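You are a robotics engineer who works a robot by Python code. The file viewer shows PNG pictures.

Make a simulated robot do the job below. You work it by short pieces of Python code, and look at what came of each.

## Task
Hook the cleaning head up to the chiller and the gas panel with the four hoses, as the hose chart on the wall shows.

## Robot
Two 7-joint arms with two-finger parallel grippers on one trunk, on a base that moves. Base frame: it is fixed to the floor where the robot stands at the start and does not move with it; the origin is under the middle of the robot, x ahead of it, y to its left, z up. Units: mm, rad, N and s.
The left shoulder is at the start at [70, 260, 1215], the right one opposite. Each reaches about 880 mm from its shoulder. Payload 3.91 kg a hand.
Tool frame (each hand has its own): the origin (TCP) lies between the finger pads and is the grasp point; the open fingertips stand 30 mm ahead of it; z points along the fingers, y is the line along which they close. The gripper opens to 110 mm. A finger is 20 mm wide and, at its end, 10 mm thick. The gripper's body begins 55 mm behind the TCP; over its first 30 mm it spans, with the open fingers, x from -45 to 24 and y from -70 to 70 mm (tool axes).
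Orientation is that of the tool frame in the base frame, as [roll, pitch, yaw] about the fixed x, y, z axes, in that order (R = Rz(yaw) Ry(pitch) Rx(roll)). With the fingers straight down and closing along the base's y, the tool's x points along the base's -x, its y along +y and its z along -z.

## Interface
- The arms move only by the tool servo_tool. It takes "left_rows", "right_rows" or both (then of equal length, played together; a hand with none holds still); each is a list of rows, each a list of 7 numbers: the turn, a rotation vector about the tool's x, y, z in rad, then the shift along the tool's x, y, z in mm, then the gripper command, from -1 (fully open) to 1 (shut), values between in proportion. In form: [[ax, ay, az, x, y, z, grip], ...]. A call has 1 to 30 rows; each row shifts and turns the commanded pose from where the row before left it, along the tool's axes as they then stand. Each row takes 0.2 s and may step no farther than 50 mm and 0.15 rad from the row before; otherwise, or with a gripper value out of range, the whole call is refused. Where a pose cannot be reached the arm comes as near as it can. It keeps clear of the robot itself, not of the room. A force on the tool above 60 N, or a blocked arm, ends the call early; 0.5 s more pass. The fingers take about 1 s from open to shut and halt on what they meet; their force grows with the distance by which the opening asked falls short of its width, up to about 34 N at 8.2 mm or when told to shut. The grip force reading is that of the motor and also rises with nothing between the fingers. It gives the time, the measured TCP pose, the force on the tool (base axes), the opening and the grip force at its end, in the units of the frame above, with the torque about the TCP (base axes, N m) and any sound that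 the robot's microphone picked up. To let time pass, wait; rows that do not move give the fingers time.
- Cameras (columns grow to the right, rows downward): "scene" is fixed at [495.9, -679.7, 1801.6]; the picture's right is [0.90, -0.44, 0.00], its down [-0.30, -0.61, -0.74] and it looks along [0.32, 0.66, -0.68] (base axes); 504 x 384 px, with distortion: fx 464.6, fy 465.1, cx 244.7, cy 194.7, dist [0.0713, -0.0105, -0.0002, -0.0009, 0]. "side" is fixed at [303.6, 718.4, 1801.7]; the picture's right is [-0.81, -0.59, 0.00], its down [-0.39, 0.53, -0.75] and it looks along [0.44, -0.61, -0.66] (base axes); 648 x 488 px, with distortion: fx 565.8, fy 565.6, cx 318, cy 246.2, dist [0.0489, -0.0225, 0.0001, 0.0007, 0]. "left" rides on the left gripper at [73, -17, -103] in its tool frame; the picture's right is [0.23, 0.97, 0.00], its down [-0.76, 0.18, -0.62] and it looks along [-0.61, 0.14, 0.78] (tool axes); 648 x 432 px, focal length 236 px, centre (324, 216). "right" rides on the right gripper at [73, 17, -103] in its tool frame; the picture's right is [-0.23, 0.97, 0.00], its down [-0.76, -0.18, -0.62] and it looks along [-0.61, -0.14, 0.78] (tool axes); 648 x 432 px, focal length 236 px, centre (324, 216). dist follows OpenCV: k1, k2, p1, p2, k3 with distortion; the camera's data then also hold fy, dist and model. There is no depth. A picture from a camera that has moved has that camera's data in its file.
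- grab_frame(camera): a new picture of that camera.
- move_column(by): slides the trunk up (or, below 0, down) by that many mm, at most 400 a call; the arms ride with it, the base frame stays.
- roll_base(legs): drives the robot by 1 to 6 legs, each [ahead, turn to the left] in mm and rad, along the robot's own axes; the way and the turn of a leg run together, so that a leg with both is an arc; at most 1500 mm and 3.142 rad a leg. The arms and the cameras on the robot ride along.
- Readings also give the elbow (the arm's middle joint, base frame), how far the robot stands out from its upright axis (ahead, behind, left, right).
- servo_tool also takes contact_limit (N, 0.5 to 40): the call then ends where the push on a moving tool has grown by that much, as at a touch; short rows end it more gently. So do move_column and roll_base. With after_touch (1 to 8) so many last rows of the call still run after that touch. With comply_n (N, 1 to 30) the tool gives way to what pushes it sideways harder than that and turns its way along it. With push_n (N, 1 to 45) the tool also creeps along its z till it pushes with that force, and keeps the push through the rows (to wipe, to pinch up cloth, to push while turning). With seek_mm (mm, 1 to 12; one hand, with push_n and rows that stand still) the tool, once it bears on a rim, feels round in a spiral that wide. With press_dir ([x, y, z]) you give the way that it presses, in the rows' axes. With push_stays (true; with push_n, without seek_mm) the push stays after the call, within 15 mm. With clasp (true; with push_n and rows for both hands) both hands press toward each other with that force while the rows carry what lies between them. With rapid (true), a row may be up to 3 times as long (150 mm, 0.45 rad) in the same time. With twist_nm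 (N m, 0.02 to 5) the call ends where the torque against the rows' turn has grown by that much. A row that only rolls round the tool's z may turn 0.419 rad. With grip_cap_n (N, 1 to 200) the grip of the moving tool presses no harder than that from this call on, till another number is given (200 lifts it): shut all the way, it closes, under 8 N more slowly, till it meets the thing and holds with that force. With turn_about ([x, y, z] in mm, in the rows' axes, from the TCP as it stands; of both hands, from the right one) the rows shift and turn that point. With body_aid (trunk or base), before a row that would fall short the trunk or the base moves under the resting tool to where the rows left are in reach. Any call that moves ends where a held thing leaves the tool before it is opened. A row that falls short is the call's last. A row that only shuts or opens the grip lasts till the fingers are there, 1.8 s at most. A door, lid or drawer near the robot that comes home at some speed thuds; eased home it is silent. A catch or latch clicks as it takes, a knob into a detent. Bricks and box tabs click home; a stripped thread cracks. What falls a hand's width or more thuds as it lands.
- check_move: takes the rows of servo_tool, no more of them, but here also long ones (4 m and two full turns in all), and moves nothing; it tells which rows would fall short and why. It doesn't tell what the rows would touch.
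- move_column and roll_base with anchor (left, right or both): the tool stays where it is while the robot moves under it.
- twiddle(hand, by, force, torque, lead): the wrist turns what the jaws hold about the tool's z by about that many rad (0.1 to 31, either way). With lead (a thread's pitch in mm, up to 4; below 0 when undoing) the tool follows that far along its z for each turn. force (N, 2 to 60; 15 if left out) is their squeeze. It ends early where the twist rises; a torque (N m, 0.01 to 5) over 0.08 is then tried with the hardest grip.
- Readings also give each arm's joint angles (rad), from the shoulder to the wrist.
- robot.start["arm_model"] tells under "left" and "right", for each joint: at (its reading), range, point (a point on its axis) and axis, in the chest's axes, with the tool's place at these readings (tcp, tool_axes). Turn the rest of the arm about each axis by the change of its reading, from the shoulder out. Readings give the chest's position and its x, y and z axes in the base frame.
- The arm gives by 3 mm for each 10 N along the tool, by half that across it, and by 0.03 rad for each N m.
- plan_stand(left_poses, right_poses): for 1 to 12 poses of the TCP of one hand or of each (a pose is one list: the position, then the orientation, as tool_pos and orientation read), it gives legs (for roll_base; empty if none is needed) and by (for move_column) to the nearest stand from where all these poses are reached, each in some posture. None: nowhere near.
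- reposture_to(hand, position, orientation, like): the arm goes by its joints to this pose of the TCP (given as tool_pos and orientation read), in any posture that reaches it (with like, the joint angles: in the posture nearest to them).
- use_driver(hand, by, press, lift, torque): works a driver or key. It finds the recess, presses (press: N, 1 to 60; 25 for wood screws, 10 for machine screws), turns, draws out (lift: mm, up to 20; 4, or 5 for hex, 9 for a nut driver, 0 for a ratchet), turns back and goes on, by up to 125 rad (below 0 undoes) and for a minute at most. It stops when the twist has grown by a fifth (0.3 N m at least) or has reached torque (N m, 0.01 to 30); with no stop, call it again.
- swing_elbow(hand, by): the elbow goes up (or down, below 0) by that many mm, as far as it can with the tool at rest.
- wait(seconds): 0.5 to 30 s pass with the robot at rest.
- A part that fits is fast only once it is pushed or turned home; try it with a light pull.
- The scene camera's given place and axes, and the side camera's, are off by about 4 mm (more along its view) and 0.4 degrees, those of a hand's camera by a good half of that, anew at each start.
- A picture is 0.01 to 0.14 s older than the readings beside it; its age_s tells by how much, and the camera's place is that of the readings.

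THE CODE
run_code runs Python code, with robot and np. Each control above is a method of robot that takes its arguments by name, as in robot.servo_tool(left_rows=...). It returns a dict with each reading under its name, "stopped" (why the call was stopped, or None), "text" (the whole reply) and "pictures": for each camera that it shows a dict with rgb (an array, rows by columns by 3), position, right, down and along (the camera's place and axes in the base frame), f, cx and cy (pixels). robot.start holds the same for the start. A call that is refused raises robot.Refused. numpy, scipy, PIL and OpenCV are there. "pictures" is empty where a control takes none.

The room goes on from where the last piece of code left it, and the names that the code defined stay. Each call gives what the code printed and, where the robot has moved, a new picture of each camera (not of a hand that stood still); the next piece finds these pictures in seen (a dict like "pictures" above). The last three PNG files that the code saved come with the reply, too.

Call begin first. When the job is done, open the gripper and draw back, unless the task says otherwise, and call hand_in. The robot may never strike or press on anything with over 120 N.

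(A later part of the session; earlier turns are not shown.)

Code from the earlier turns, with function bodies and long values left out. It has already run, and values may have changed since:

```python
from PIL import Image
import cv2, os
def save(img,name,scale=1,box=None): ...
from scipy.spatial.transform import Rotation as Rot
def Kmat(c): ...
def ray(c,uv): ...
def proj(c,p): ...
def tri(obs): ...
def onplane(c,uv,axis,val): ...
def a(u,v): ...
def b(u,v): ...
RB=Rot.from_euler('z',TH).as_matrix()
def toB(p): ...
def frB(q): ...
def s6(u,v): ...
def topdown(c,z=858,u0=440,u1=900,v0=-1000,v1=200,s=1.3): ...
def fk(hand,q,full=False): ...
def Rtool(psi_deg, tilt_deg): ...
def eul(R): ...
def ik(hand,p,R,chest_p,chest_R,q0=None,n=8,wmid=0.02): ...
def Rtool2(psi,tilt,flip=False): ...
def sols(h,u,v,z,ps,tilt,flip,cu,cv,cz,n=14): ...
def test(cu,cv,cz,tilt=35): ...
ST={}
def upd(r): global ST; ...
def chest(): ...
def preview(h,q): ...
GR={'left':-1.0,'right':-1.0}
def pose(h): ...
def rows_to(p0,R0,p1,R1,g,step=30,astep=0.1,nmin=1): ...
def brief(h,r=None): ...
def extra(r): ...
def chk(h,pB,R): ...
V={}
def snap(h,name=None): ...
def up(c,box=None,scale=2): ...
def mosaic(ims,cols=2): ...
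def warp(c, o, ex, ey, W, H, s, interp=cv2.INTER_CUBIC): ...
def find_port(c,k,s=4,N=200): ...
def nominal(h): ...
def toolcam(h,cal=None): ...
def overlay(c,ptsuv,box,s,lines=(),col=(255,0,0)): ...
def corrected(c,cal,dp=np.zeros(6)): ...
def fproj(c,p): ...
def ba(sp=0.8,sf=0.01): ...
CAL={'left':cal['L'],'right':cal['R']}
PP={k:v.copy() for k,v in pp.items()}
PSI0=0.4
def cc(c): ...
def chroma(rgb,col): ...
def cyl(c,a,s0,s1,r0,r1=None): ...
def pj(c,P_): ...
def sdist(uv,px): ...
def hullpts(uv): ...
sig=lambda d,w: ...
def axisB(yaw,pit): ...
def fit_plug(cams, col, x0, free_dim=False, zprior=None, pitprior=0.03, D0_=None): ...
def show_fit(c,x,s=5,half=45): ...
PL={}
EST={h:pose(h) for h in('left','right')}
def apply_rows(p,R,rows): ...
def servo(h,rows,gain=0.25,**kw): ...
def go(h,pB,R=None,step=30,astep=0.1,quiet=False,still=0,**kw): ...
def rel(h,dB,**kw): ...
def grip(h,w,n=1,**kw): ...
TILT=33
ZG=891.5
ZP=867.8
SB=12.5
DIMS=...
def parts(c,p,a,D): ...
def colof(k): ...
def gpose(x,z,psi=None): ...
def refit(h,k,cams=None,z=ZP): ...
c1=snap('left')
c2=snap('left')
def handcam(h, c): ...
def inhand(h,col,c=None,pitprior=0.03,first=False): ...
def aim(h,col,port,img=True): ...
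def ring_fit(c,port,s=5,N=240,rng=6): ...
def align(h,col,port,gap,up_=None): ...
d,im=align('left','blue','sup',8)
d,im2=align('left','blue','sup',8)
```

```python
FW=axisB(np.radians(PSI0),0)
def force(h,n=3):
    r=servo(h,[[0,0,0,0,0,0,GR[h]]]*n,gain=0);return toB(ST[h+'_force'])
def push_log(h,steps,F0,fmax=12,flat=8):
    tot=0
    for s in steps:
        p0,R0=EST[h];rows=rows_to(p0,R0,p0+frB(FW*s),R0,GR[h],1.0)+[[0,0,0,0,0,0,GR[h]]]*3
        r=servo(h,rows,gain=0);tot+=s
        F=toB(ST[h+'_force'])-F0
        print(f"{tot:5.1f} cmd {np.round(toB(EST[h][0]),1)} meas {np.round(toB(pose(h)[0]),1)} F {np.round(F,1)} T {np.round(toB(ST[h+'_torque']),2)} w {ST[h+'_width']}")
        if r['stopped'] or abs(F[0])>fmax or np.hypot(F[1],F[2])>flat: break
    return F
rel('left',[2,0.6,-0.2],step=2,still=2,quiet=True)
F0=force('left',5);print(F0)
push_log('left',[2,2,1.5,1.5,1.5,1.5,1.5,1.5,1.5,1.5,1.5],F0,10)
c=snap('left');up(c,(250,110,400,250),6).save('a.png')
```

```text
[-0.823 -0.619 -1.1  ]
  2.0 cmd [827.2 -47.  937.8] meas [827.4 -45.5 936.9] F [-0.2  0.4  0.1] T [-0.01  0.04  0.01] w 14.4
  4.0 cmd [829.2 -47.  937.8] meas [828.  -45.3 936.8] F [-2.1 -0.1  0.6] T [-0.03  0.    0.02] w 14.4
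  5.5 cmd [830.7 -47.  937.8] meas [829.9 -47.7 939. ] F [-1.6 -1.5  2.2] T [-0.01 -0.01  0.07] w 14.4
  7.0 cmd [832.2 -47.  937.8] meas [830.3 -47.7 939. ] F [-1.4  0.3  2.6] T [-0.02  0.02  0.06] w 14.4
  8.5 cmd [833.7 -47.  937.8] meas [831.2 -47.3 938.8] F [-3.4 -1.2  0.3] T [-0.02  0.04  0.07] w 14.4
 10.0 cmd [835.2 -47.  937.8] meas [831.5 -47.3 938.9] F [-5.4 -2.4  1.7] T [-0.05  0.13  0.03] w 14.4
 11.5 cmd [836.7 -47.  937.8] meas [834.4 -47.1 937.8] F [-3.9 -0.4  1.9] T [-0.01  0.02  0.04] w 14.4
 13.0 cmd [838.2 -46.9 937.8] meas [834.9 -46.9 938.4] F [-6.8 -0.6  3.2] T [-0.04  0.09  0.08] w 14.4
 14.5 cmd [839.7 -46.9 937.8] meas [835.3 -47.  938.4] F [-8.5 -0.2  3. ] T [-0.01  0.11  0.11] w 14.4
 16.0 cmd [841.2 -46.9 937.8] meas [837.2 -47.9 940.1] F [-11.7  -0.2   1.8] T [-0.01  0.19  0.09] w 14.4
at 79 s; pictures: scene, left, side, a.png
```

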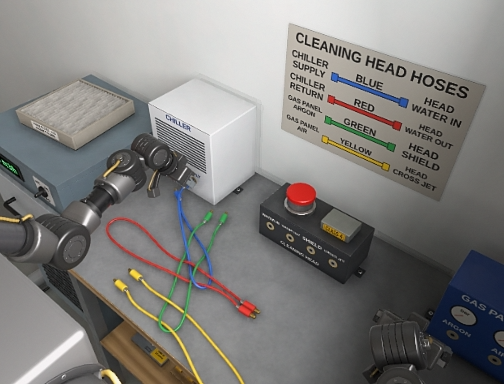

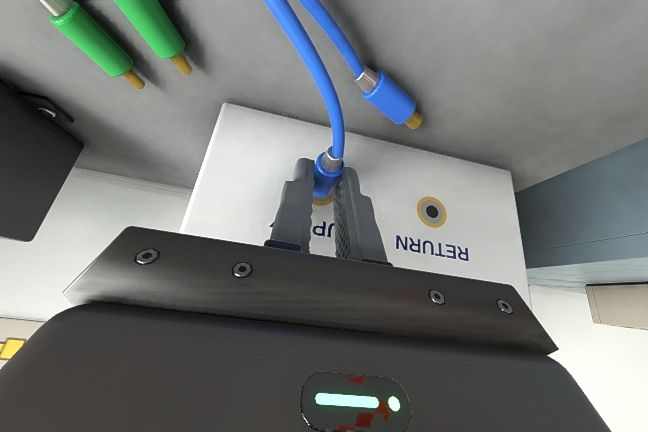

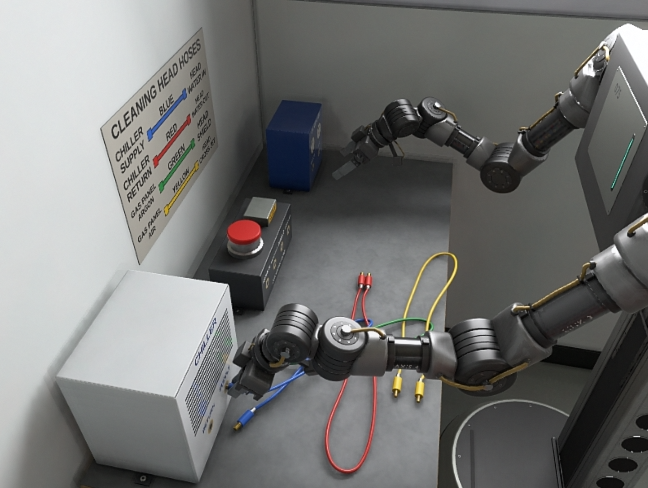

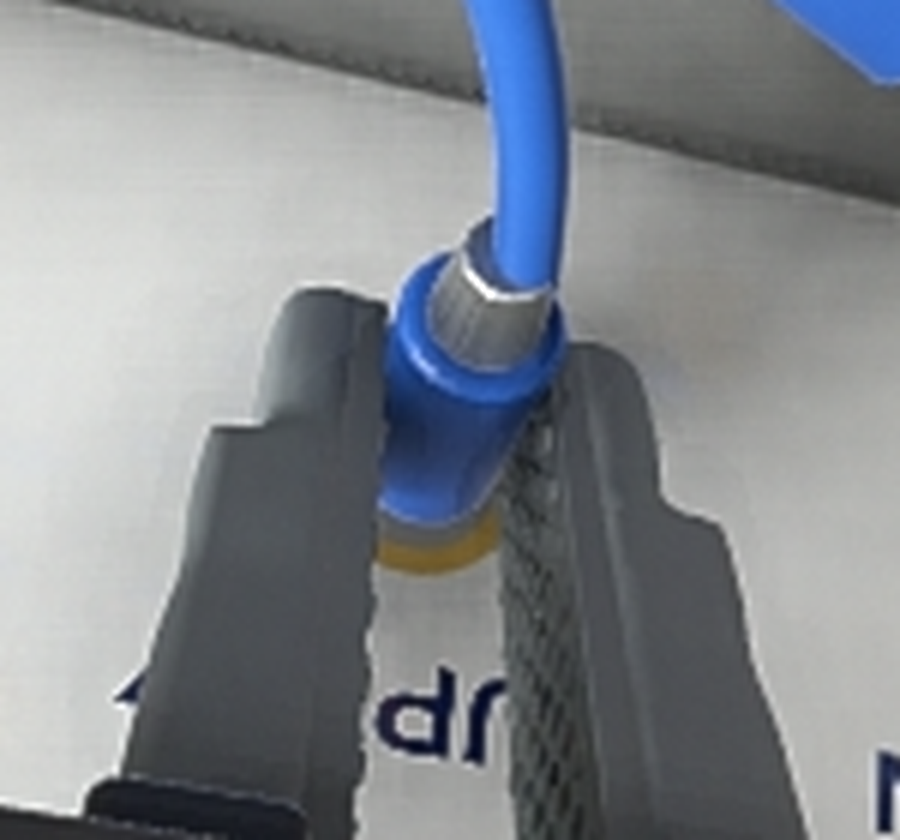

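```python
push_log('left',[1.5]*8,F0,24)
c=snap('left');up(c,(250,110,400,250),6).save('a.png')
```

```text
1.5 cmd [842.7 -46.9 937.8] meas [837.8 -47.9 940.2] F [-11.6  -1.    1.9] T [-0.06  0.21  0.07] w 14.4
  3.0 cmd [837.  -47.8 939.3] meas [837.  -47.8 939.3] F [-15.9  -0.7   1.9] T [-0.04  0.29  0.07] w 14.4
  4.5 cmd [838.5 -47.8 939.3] meas [840.3 -47.7 938.4] F [-10.5  -1.    1.7] T [-0.03  0.22  0.1 ] w 14.4
  >> heard: snap
  6.0 cmd [840.  -47.8 939.3] meas [840.5 -47.9 939.4] F [-11.9   0.    1.6] T [-0.02  0.25  0.07] w 14.4
  7.5 cmd [841.5 -47.8 939.3] meas [840.7 -47.3 939.1] F [-15.5  -1.3   2.3] T [-0.04  0.29  0.03] w 14.4
  9.0 cmd [843.  -47.7 939.3] meas [840.9 -47.3 939.1] F [-18.5  -0.5   2.5] T [-0.04  0.36  0.01] w 14.4
 10.5 cmd [844.5 -47.7 939.3] meas [841.3 -47.2 939.1] F [-19.4  -1.7   2.7] T [-0.05  0.45  0.02] w 14.4
 12.0 cmd [846.  -47.7 939.3] meas [842.9 -47.1 938.2] F [-22.3  -0.8   2.4] T [-0.05  0.5  -0.13] w 14.4
at 88 s; pictures: scene, left, side, a.png
```

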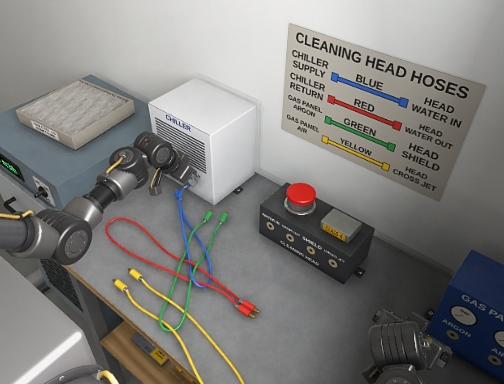

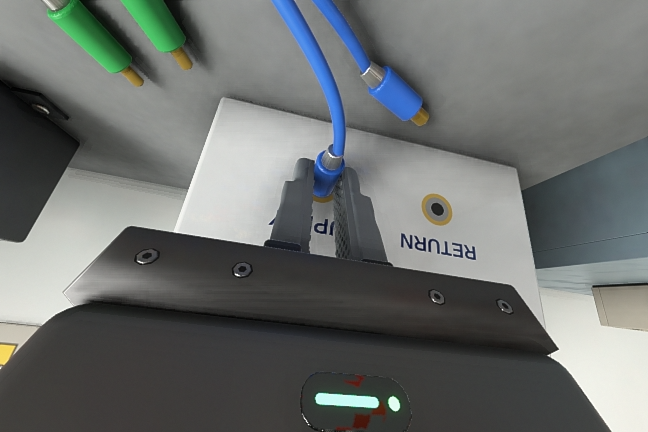

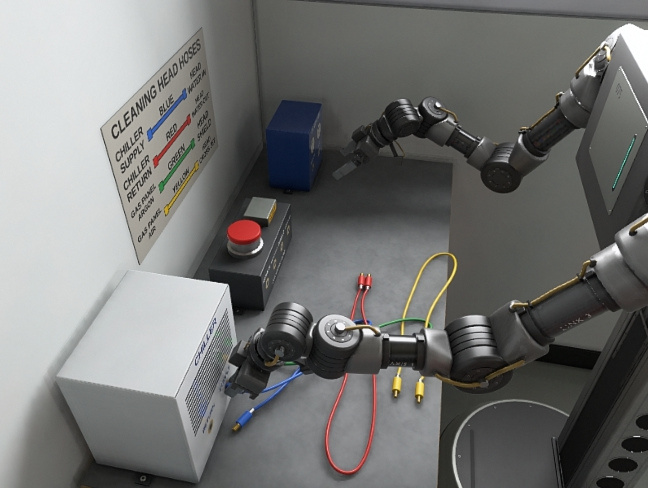

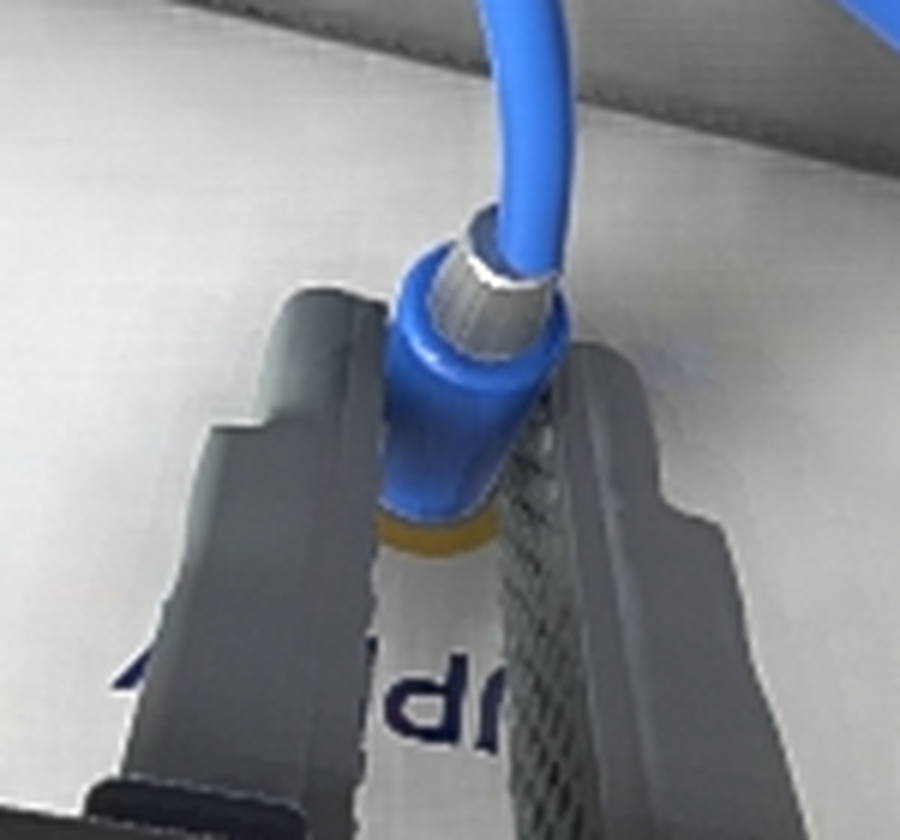

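```python
def servo(h,rows,gain=0.25,**kw):
    for i in range(0,len(rows),30):
        r=upd(robot.servo_tool(**{h+'_rows':rows[i:i+30]},**kw));extra(r)
        p,R=apply_rows(*EST[h],rows[i:i+30]);pm,Rm=pose(h)
        g=gain
        if r['stopped'] or (gain>0 and np.linalg.norm(pm-p)>6) or 'push_n' in kw or 'comply_n' in kw: g=1
        EST[h]=(p+g*(pm-p),R@Rot.from_rotvec(g*Rot.from_matrix(R.T@Rm).as_rotvec()).as_matrix())
        if r['stopped']: break
    return r
EST['left']=(EST['left'][0]+frB([7.2,0.9,-1.5]),EST['left'][1])
push_log('left',[-5,-4],F0,40)
F=push_log('left',[-1.5]*5,F0,5)
```

```text
-5.0 cmd [848.2 -46.9 937.8] meas [843.  -47.2 938. ] F [-11.5  -2.1   1.2] T [-0.06  0.36 -0.02] w 14.4
 -9.0 cmd [844.2 -46.9 937.8] meas [842.8 -47.2 937.7] F [-5.2 -1.   1.5] T [-0.02  0.16  0.  ] w 14.4
 -1.5 cmd [842.7 -46.9 937.8] meas [843.2 -47.8 938.9] F [3.3 1.  2.1] T [-0.04 -0.02  0.08] w 14.4
 -3.0 cmd [841.2 -46.9 937.8] meas [843.1 -47.7 938.8] F [4.8 0.3 0.9] T [-0.02 -0.08  0.06] w 14.4
 -4.5 cmd [839.7 -46.9 937.8] meas [843.1 -47.7 938.8] F [ 5.6 -1.4  1.2] T [-0.02 -0.07  0.03] w 14.4
at 95 s; pictures: scene, right, side
```

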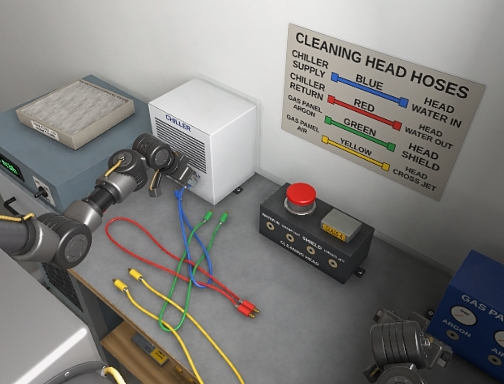

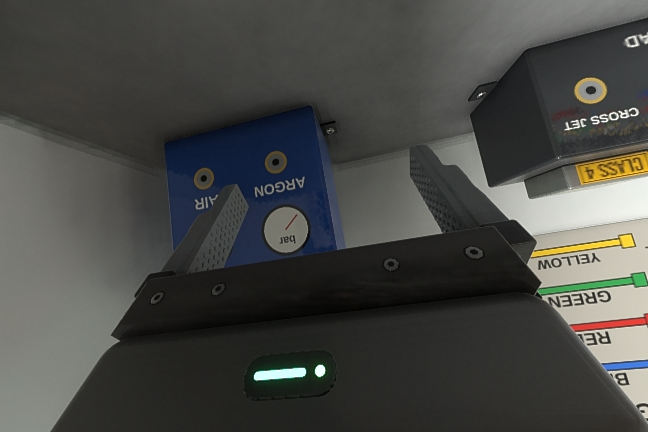

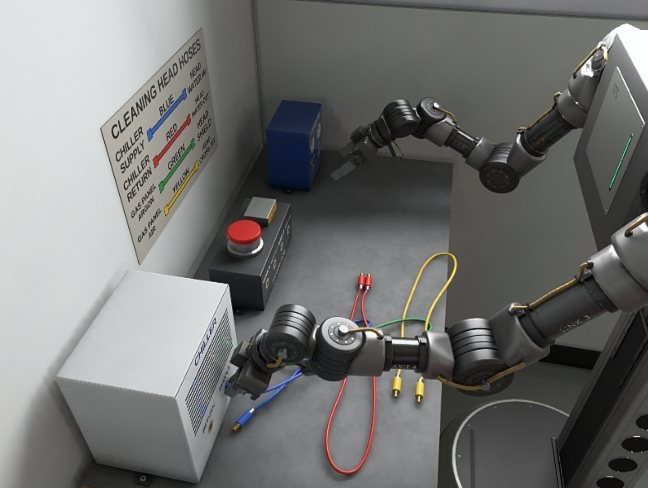

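```python
rel('left',[3,0,0],step=2,quiet=True,gain=0,still=1)
grip('left',34)
rel('left',[-20,0,30],step=8,quiet=True)
rel('left',[-40,0,10],step=15,still=2)
snap('left','Ls1')
grip('left',110)
go('left',[700,-250,985],Rtool(0,25),still=2);snap('left','Lt1')
go('left',[660,-290,975],Rtool(-60,22),still=2);snap('left','Lt2')
up(V['Lt1'],(0,0,648,300),2.4).save('a.png');up(V['Lt2'],(0,0,648,300),2.4).save('b.png');up(V['Ls1'],(150,0,550,260),3).save('c.png')
```

```text
left t=96.3 B=[840.9 -46.  937.8] psi=0.7 tilt=32.9 roll=-0.2 F=[-0.5 -0.6 -0.8] w=34.2 gf=0.0 q=[ 0.61  0.09  0.18  1.17 -0.24 -1.22  0.04] el=[ 437.  -94. 1059.] stop=None
left t=98.9 B=[780.6 -46.6 976.3] psi=0.6 tilt=33.1 roll=-0.3 F=[-0.7 -0.6  0. ] w=34.2 gf=0.0 q=[ 0.49  0.    0.31  1.55 -0.34 -1.46  0.02] el=[ 395. -123. 1031.] stop=None
left t=99.9 B=[780.9 -47.8 977.2] psi=0.5 tilt=33.1 roll=-0.2 F=[ 0.1 -0.4 -0.5] w=109.9 gf=0.0 q=[ 0.49  0.    0.31  1.54 -0.34 -1.46  0.02] el=[ 396. -122. 1031.] stop=None
left t=102.1 B=[ 696.2 -247.7  980.1] psi=-0.2 tilt=25.3 roll=0.0 F=[0.2 0.  0.1] w=109.9 gf=0.0 q=[ 0.37 -0.02 -0.3   1.8  -0.19 -1.74  0.46] el=[ 358. -149. 1009.] stop=None
  >> left hand out of reach, approached as far as the arm can: row 5 (row 5: the arm would meet the robot's body; short by 4.0 mm and 0.07 rad)
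left t=104.2 B=[ 683.7 -264.6  980.4] psi=-24.0 tilt=24.2 roll=0.6 F=[-0.6  0.2 -0.1] w=109.9 gf=0.2 q=[ 0.32 -0.13 -0.22  1.83  0.1  -1.76 -0.29] el=[ 346. -189. 1004.] stop=None
at 104 s; pictures: scene, left, side, a.png, b.png, c.png
```

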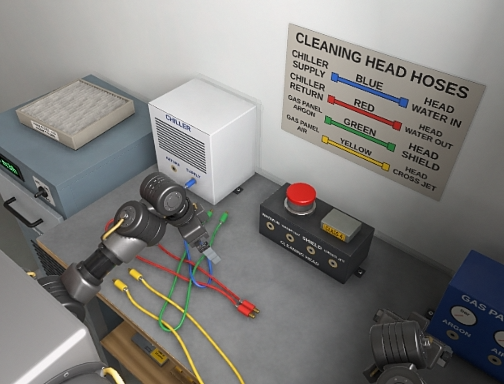

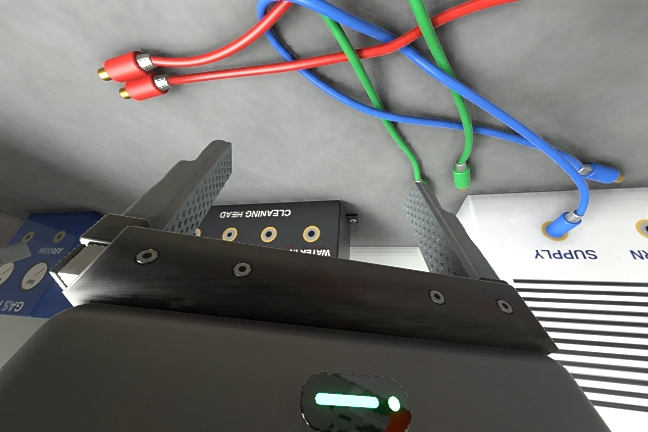

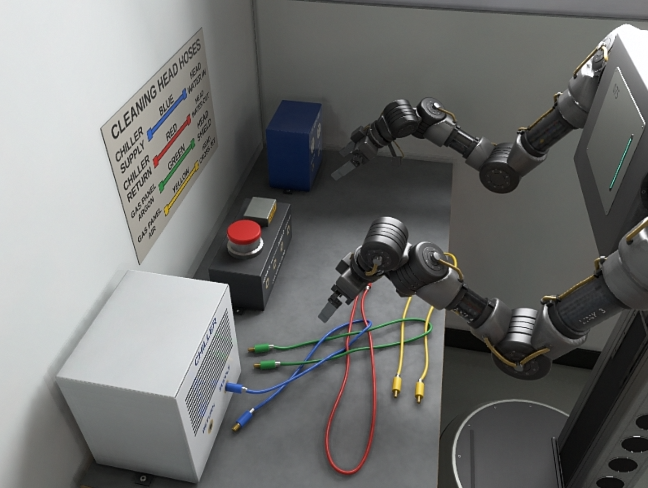

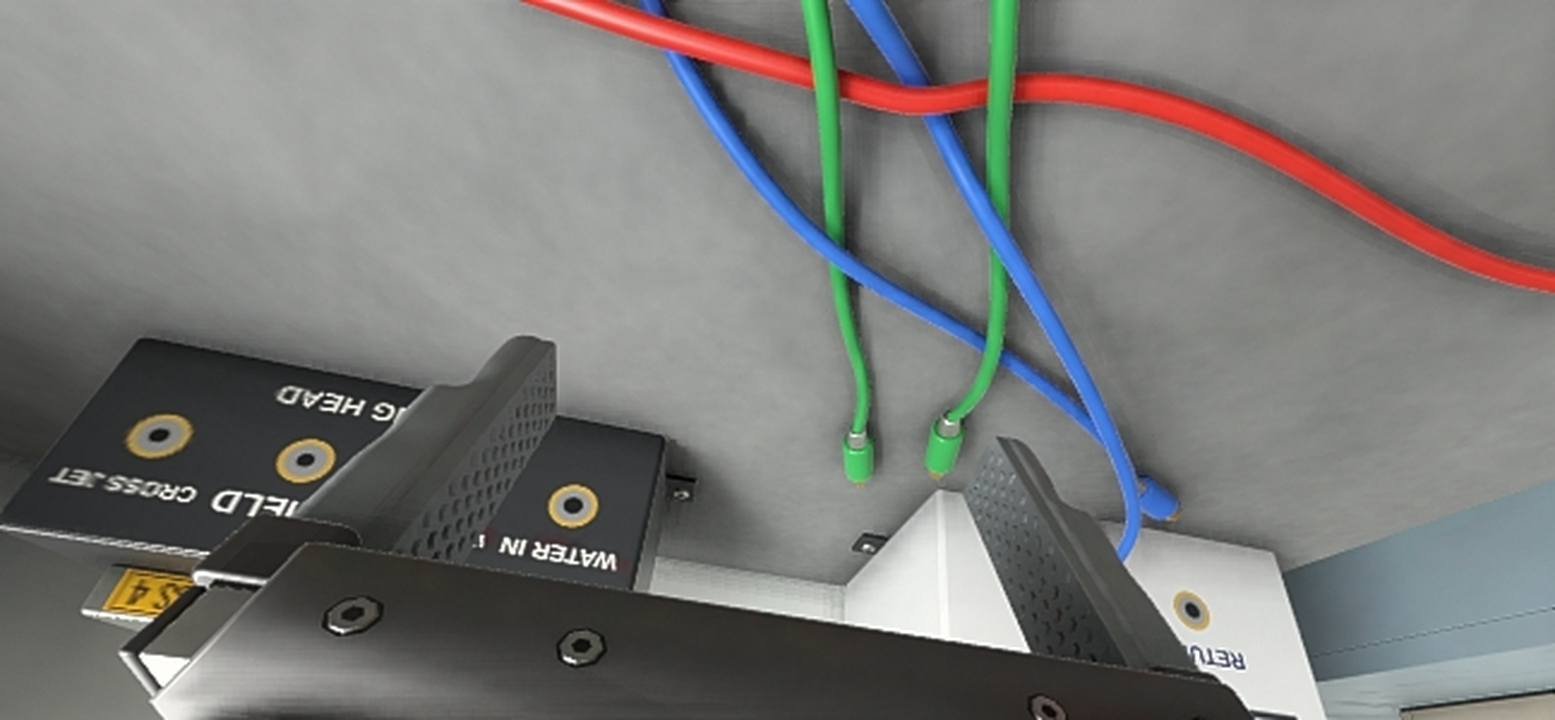

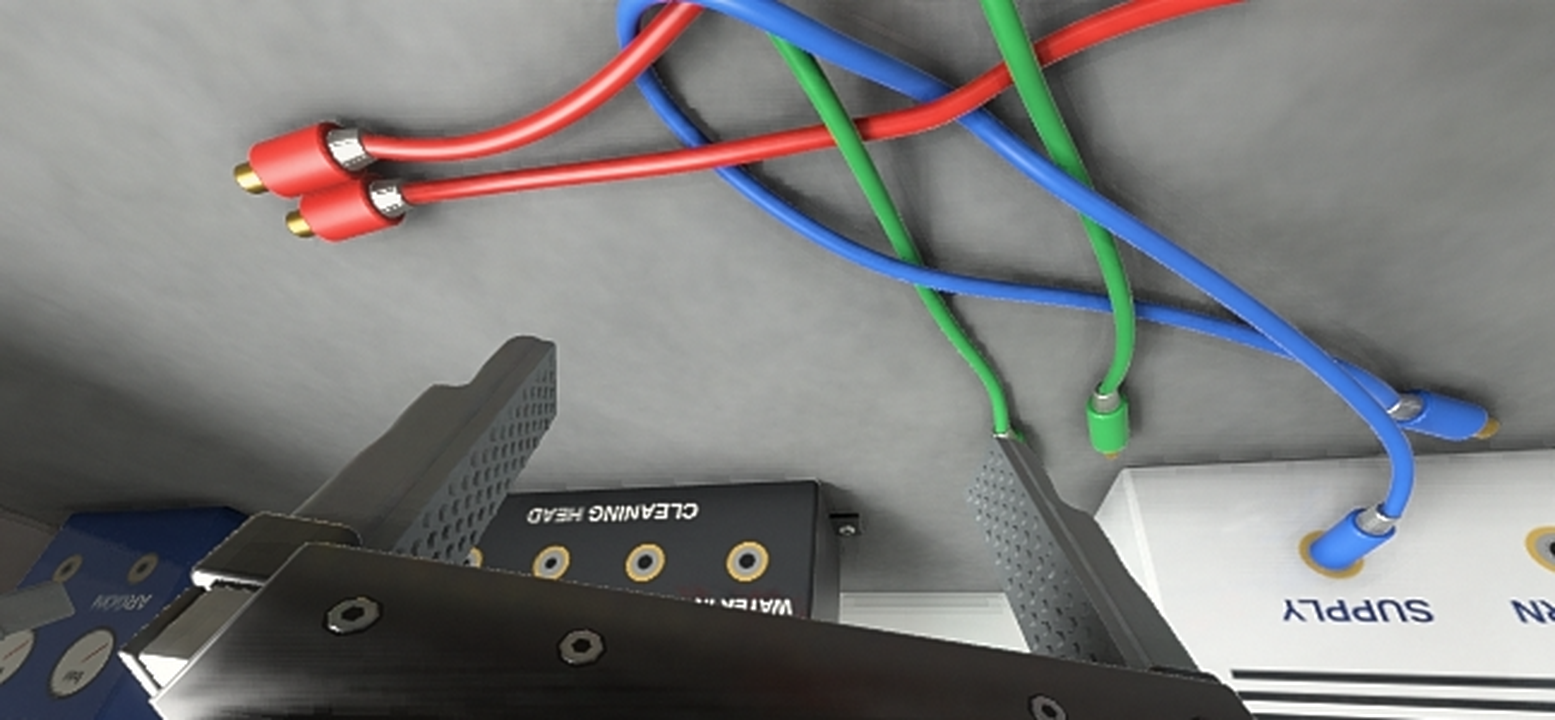

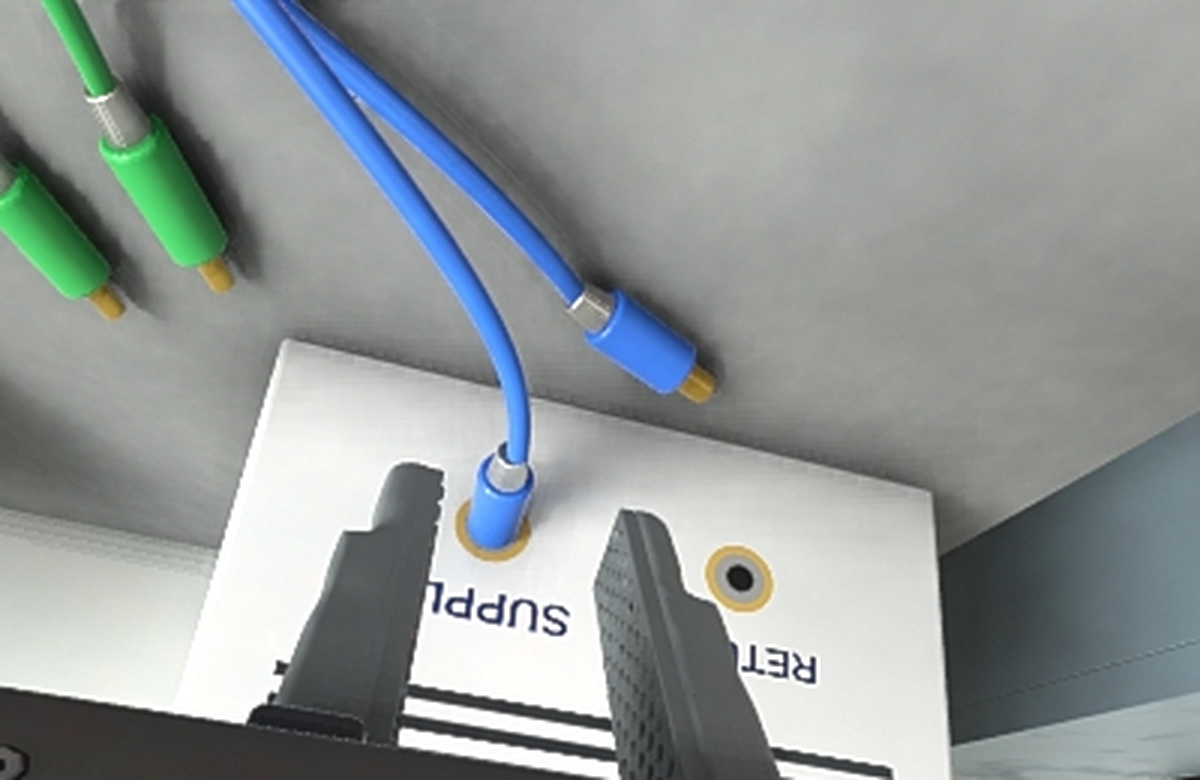

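```python
go('left',[740,-200,1020],Rtool(-10,45))
r=upd(robot.swing_elbow(hand='left',by=120));extra(r);brief('left')
cp,cR=chest()
for p,ps,t in [([620,-200,890],-90,25),([620,-200,1050],-90,45),([620,-150,1150],-90,60),([620,-50,1150],-70,60),([660,0,950],-60,35)]:
    seen_=[]
    for e,mg,q in ik('left',frB(p),Rtool(ps,t),cp,cR,q0=ST['left_joint angles'],n=6,wmid=0.05):
        if e<0.01 and all(np.abs(q-s).max()>0.4 for s in seen_):
            seen_.append(q);print(p,ps,t,round(mg,2),np.round(q,2),np.round(toB(cp+cR@fk('left',q,True)[2][3])))
```

```text
left t=105.7 B=[ 738.9 -201.5 1021. ] psi=-9.7 tilt=44.6 roll=0.1 F=[ 0.1 -0.5 -0.2] w=109.9 gf=0.0 q=[ 0.3  -0.15 -0.04  1.88  0.14 -1.42 -0.3 ] el=[ 336. -190. 1003.] stop=None
left t=108.4 B=[ 739.  -200.8 1021.6] psi=-9.5 tilt=44.7 roll=0.1 F=[0.5 0.4 0.6] w=109.9 gf=0.1 q=[ 0.71  0.49 -0.68  1.82 -1.11 -1.1   1.73] el=[ 432.   32. 1107.] stop=None
[620, -200, 890] -90 25 0.56 [ 1.13  0.67 -1.63  1.58 -0.91 -0.05  0.79] [ 476.   78. 1214.]
[620, -200, 1050] -90 45 0.62 [ 1.28  0.89 -1.51  1.83 -0.84  0.28  0.92] [ 441.  144. 1278.]
[620, -150, 1150] -90 60 0.68 [ 1.31  1.08 -1.38  1.83 -0.79  0.62  0.94] [ 390.  187. 1304.]
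[620, -50, 1150] -70 60 0.63 [ 1.04  1.32 -1.11  1.88 -0.7   0.52  1.04] [ 299.  226. 1303.]
[660, 0, 950] -60 35 0.67 [ 1.01  1.08 -1.36  1.52 -0.8   0.16  0.86] [ 367.  187. 1248.]
at 108 s; pictures: scene, left, side
```

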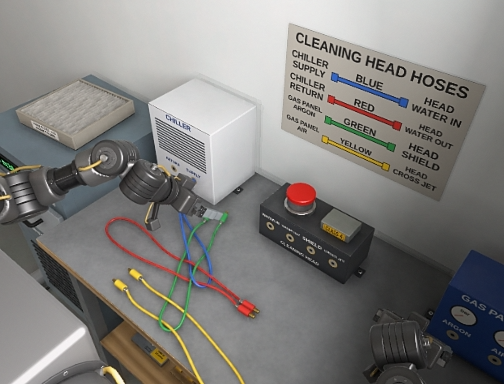

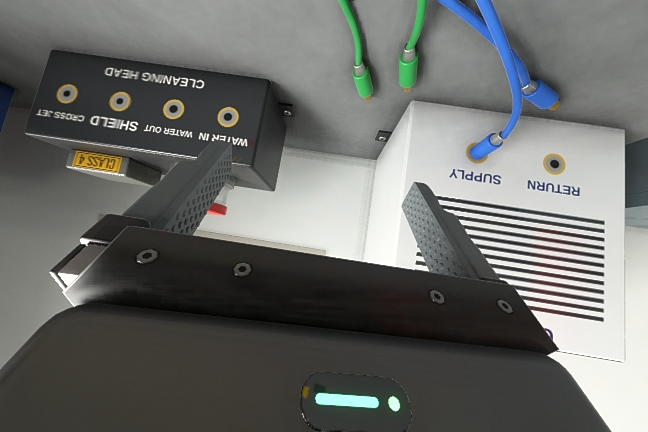

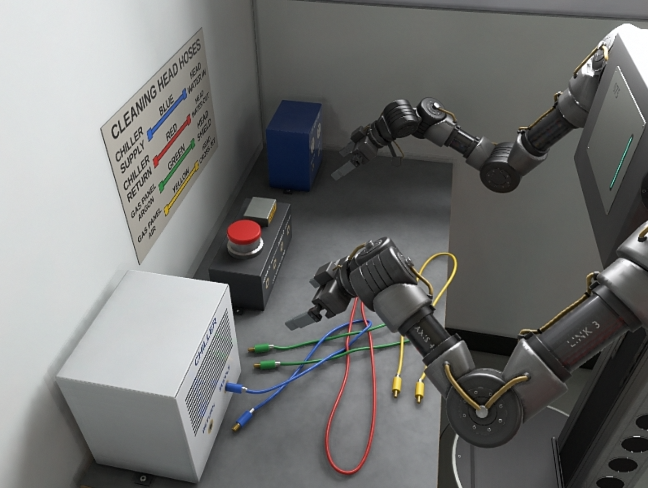

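```python
go('left',[690,-230,1000],Rtool(-40,35),astep=0.08)
r=upd(robot.swing_elbow(hand='left',by=80));extra(r);brief('left')
go('left',[630,-290,985],Rtool(-88,15),astep=0.08,still=2)
c=cc(snap('left','Lt3'))
def tdview(c,u0,u1,v0,v1,s=3,z=864):
    W=int((v1-v0)*s);H=int((u1-u0)*s)
    im=warp(c,[(u0+u1)/2,(v0+v1)/2,z],[0,-1,0],[-1,0,0],W,H,s).copy()
    st=50 if s<3 else 20
    for u in range(int(np.ceil(u0/st))*st,int(u1),st):
        yy=int((u1-u)*s);cv2.line(im,(0,yy),(10,yy),(0,255,255),1);cv2.putText(im,str(u),(12,yy+4),0,0.4,(0,255,255),1)
    for v in range(int(np.ceil(v0/st))*st,int(v1),st):
        xx=int((v1-v)*s);cv2.line(im,(xx,H-10),(xx,H),(0,255,255),1);cv2.putText(im,str(v),(xx-16,H-13),0,0.4,(0,255,255),1)
    return Image.fromarray(im)
tdview(c,470,860,-500,-100,3).save('a.png')
```

```text
left t=110.1 B=[ 687.9 -230.  1000.7] psi=-40.1 tilt=35.2 roll=0.0 F=[-0.4 -0.   0.2] w=109.9 gf=0.0 q=[ 0.83  0.58 -0.85  1.82 -1.24 -0.64  1.56] el=[ 449.   60. 1141.] stop=None
left t=111.4 B=[ 688.2 -229.8 1000.7] psi=-39.9 tilt=35.2 roll=-0.1 F=[ 0.3  0.4 -0.1] w=109.9 gf=0.1 q=[ 1.13  0.69 -1.37  1.86 -0.93 -0.52  1.7 ] el=[ 474.   86. 1222.] stop=None
left t=114.5 B=[ 631.2 -290.7  987. ] psi=-88.0 tilt=15.1 roll=-0.2 F=[ 0.3 -0.3 -0.3] w=109.9 gf=0.0 q=[ 1.34  0.41 -1.58  1.69 -1.24 -0.14  1.24] el=[ 541.   -6. 1268.] stop=None
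at 115 s; pictures: scene, left, side, a.png
```

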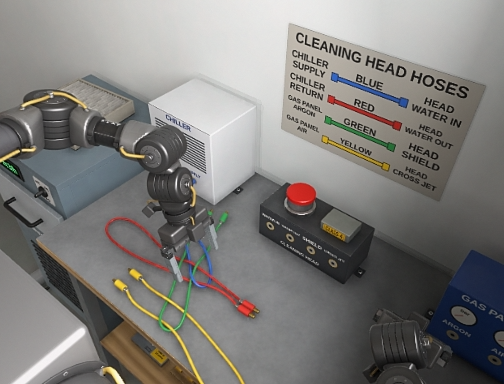

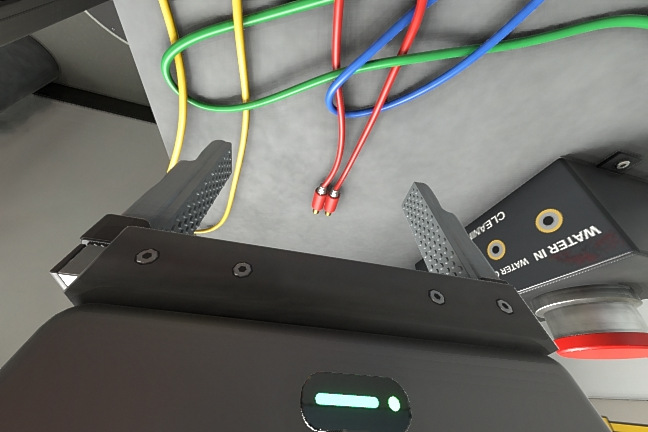

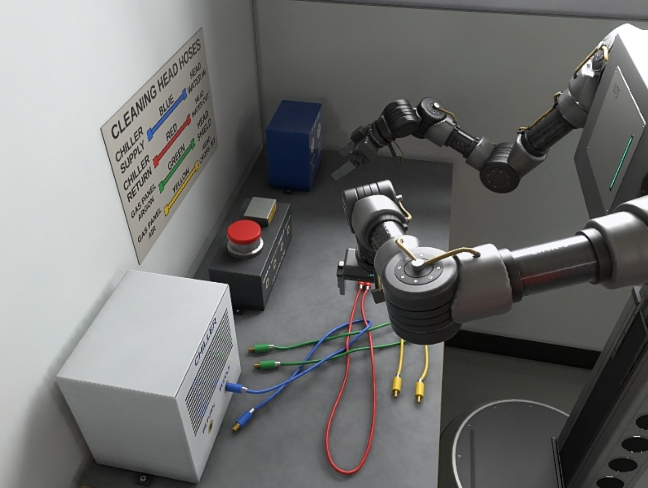

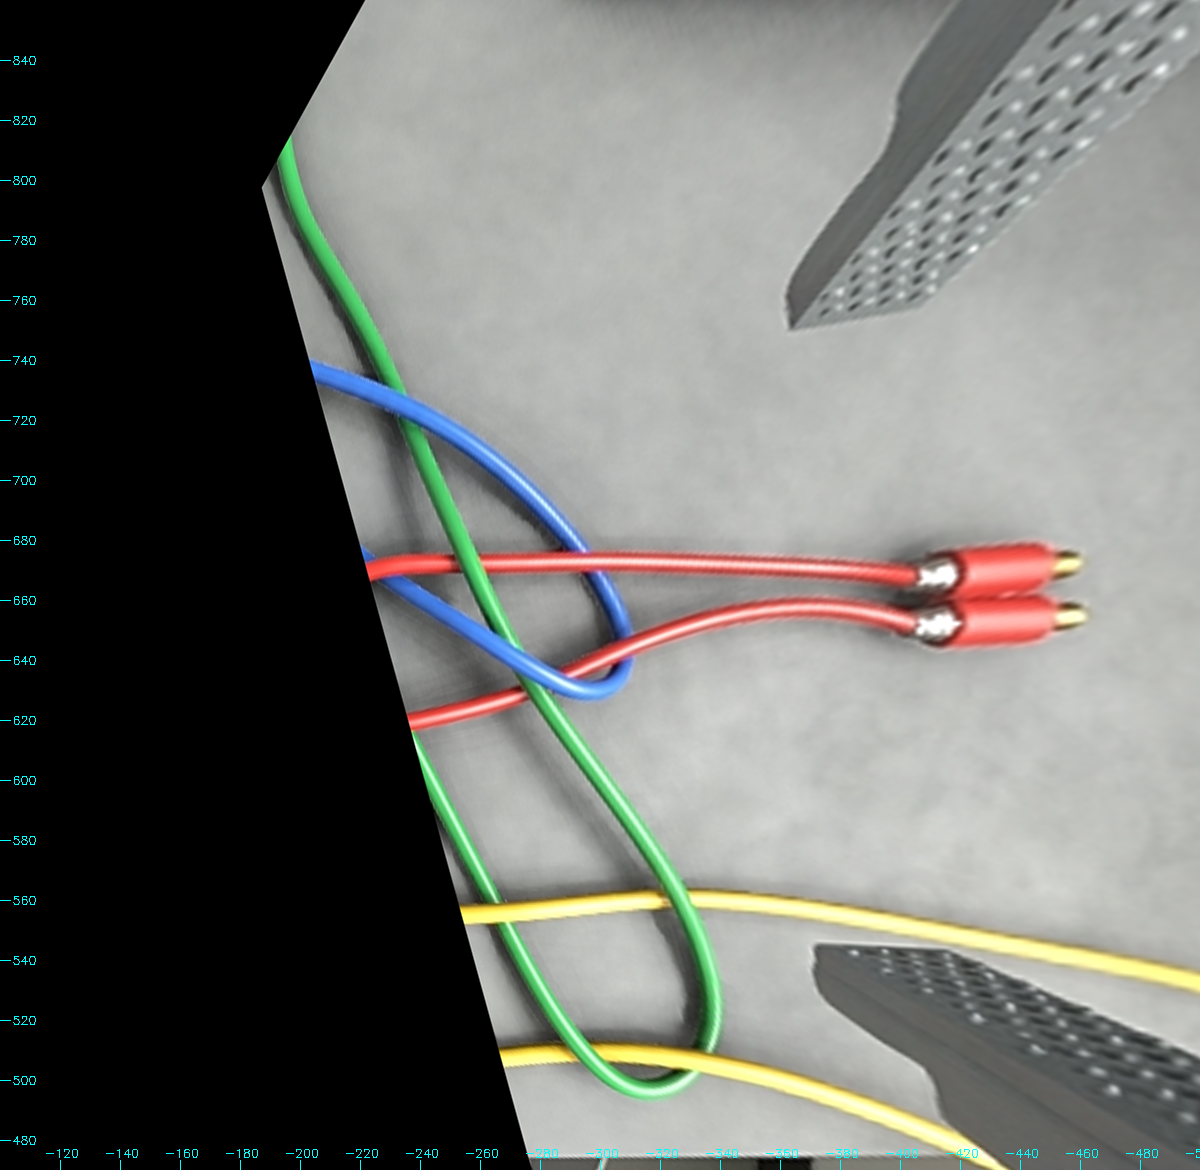

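```python
grip('left',30)
go('left',[612,-195,935],Rtool(-84,20),still=2)
c=cc(snap('left'))
tdview(c,520,740,-340,-120,4).save('a.png')
def hose_line(c,col,p,ang,half=20,w=14,z=862.5):
    # centre line of a hose near bench point p running at about ang degrees
    f=axisB(np.radians(ang),0);l=np.array([-f[1],f[0],0]);s=3
    im=warp(c,[p[0],p[1],z],l,f,int(2*w*s),int(2*half*s),s)
    m=np.clip((chroma(im,col)-0.25)/0.4,0,1)
    xs=(np.arange(m.shape[1])-(m.shape[1]-1)/2)/s;ys=(np.arange(m.shape[0])-(m.shape[0]-1)/2)/s
    ok=m.sum(1)>2*s;cx=(m*xs).sum(1)[ok]/m.sum(1)[ok]
    k,b0=np.polyfit(ys[ok],cx,1)
    q=np.array([p[0],p[1],z])+l*b0;a_=ang+np.degrees(np.arctan(k))
    print('hose',q,round(a_,1),'rows',ok.mean().round(2),'width',(np.median(m.sum(1)[ok])/s).round(1));return q,a_
q,an=hose_line(c,'red',[610,-195],-84)
```

```text
left t=115.7 B=[ 631.5 -291.2  987.4] psi=-88.0 tilt=15.1 roll=-0.2 F=[-0.3  0.7 -0.2] w=29.9 gf=0.1 q=[ 1.34  0.41 -1.58  1.68 -1.24 -0.14  1.24] el=[ 543.   -9. 1270.] stop=None
left t=117.2 B=[ 611.5 -196.5  936.7] psi=-83.9 tilt=20.2 roll=-0.2 F=[-0.3  0.   0.1] w=29.9 gf=0.0 q=[ 1.19  0.7  -1.56  1.76 -1.06 -0.16  1.04] el=[ 481.   85. 1231.] stop=None
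hose [ 610.579 -194.939  862.5  ] -77.5 rows 1.0 width 5.9
at 117 s; pictures: scene, left, side, a.png
```

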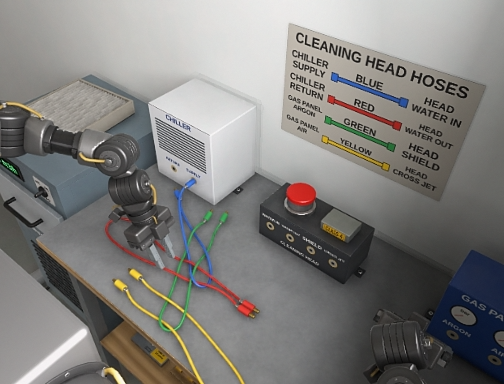

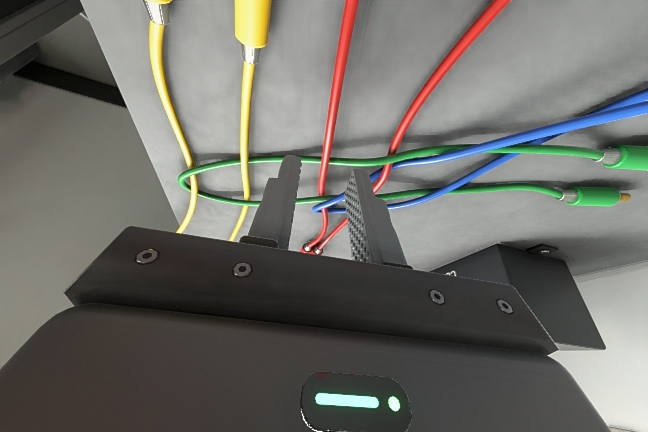

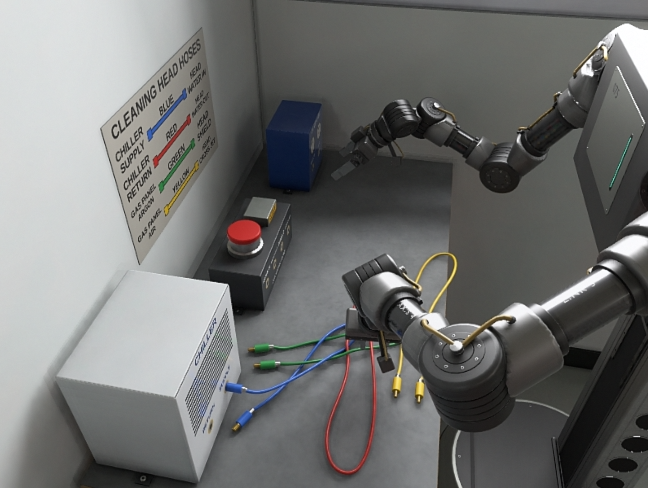

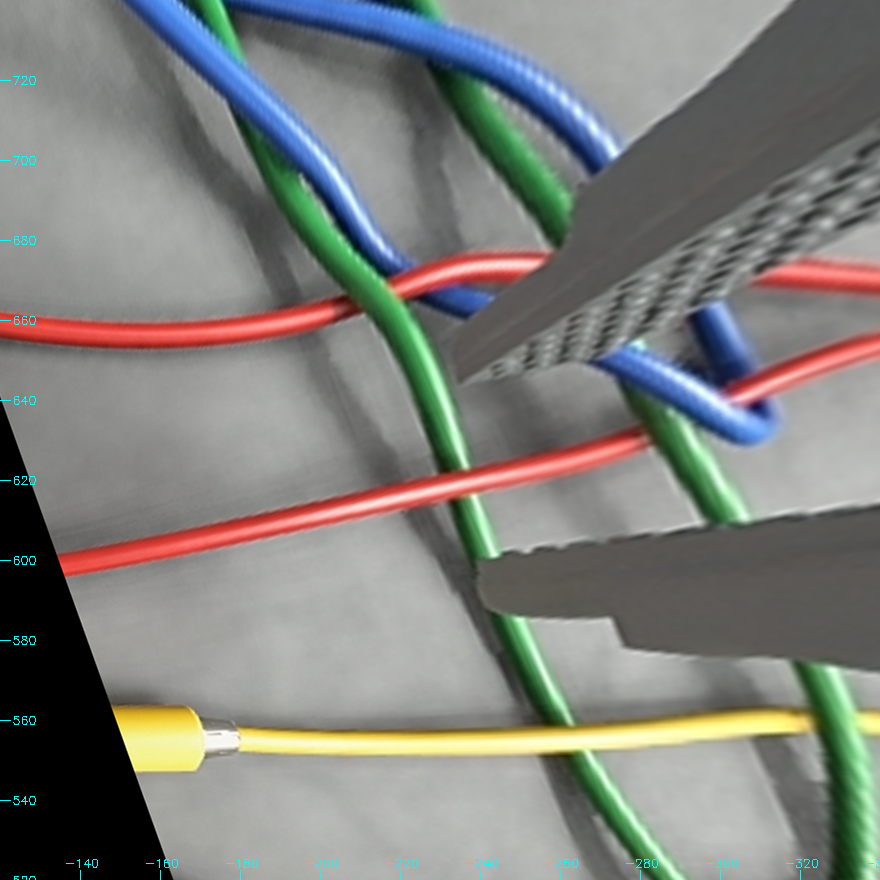

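```python
go('left',[609,-187,902],Rtool(-79,20),step=12,quiet=True)
go('left',[609,-187,891.8],step=2,still=1,contact_limit=6)
grip('left',0,2,grip_cap_n=18)
go('left',[609,-180,930],step=8,still=1)
c1=snap('left')
go('left',[610,-165,995],Rtool(-82,28),step=8,still=2)
def look(box_scene=(60,130,330,384),box_side=(190,220,490,488)):
    s=robot.grab_frame(camera='scene')['pictures']['scene'];d=robot.grab_frame(camera='side')['pictures']['side']
    mosaic([up(s,box_scene,3),up(d,box_side,2.8)]).save('b.png');return s,d
look();up(c1,(150,0,550,280),3).save('a.png')
```

```text
left t=119.9 B=[ 610.  -185.3  892. ] psi=-79.1 tilt=20.1 roll=0.2 F=[0.3 0.9 0.7] w=29.9 gf=0.2 q=[ 1.12  0.7  -1.61  1.7  -0.95 -0.21  1.02] el=[ 468.   88. 1211.] stop=None
left t=121.9 B=[ 610.1 -185.2  891.9] psi=-79.1 tilt=20.2 roll=-0.0 F=[-0.3  0.1  1.1] w=5.5 gf=18.4 q=[ 1.12  0.7  -1.61  1.69 -0.96 -0.21  1.02] el=[ 468.   88. 1211.] stop=None
left t=123.3 B=[ 609.  -179.8  930.4] psi=-79.1 tilt=20.1 roll=0.1 F=[ 0.8  0.2 -0.8] w=5.5 gf=18.0 q=[ 1.18  0.74 -1.57  1.78 -1.03 -0.19  1.09] el=[ 466.  103. 1235.] stop=None
left t=125.7 B=[ 610.3 -165.6  996. ] psi=-81.9 tilt=28.1 roll=-0.1 F=[ 0.1 -0.4 -1.6] w=5.5 gf=18.1 q=[ 1.23  0.86 -1.48  1.87 -1.03 -0.02  1.05] el=[ 442.  137. 1263.] stop=None
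at 126 s; pictures: scene, left, side, b.png, a.png
```

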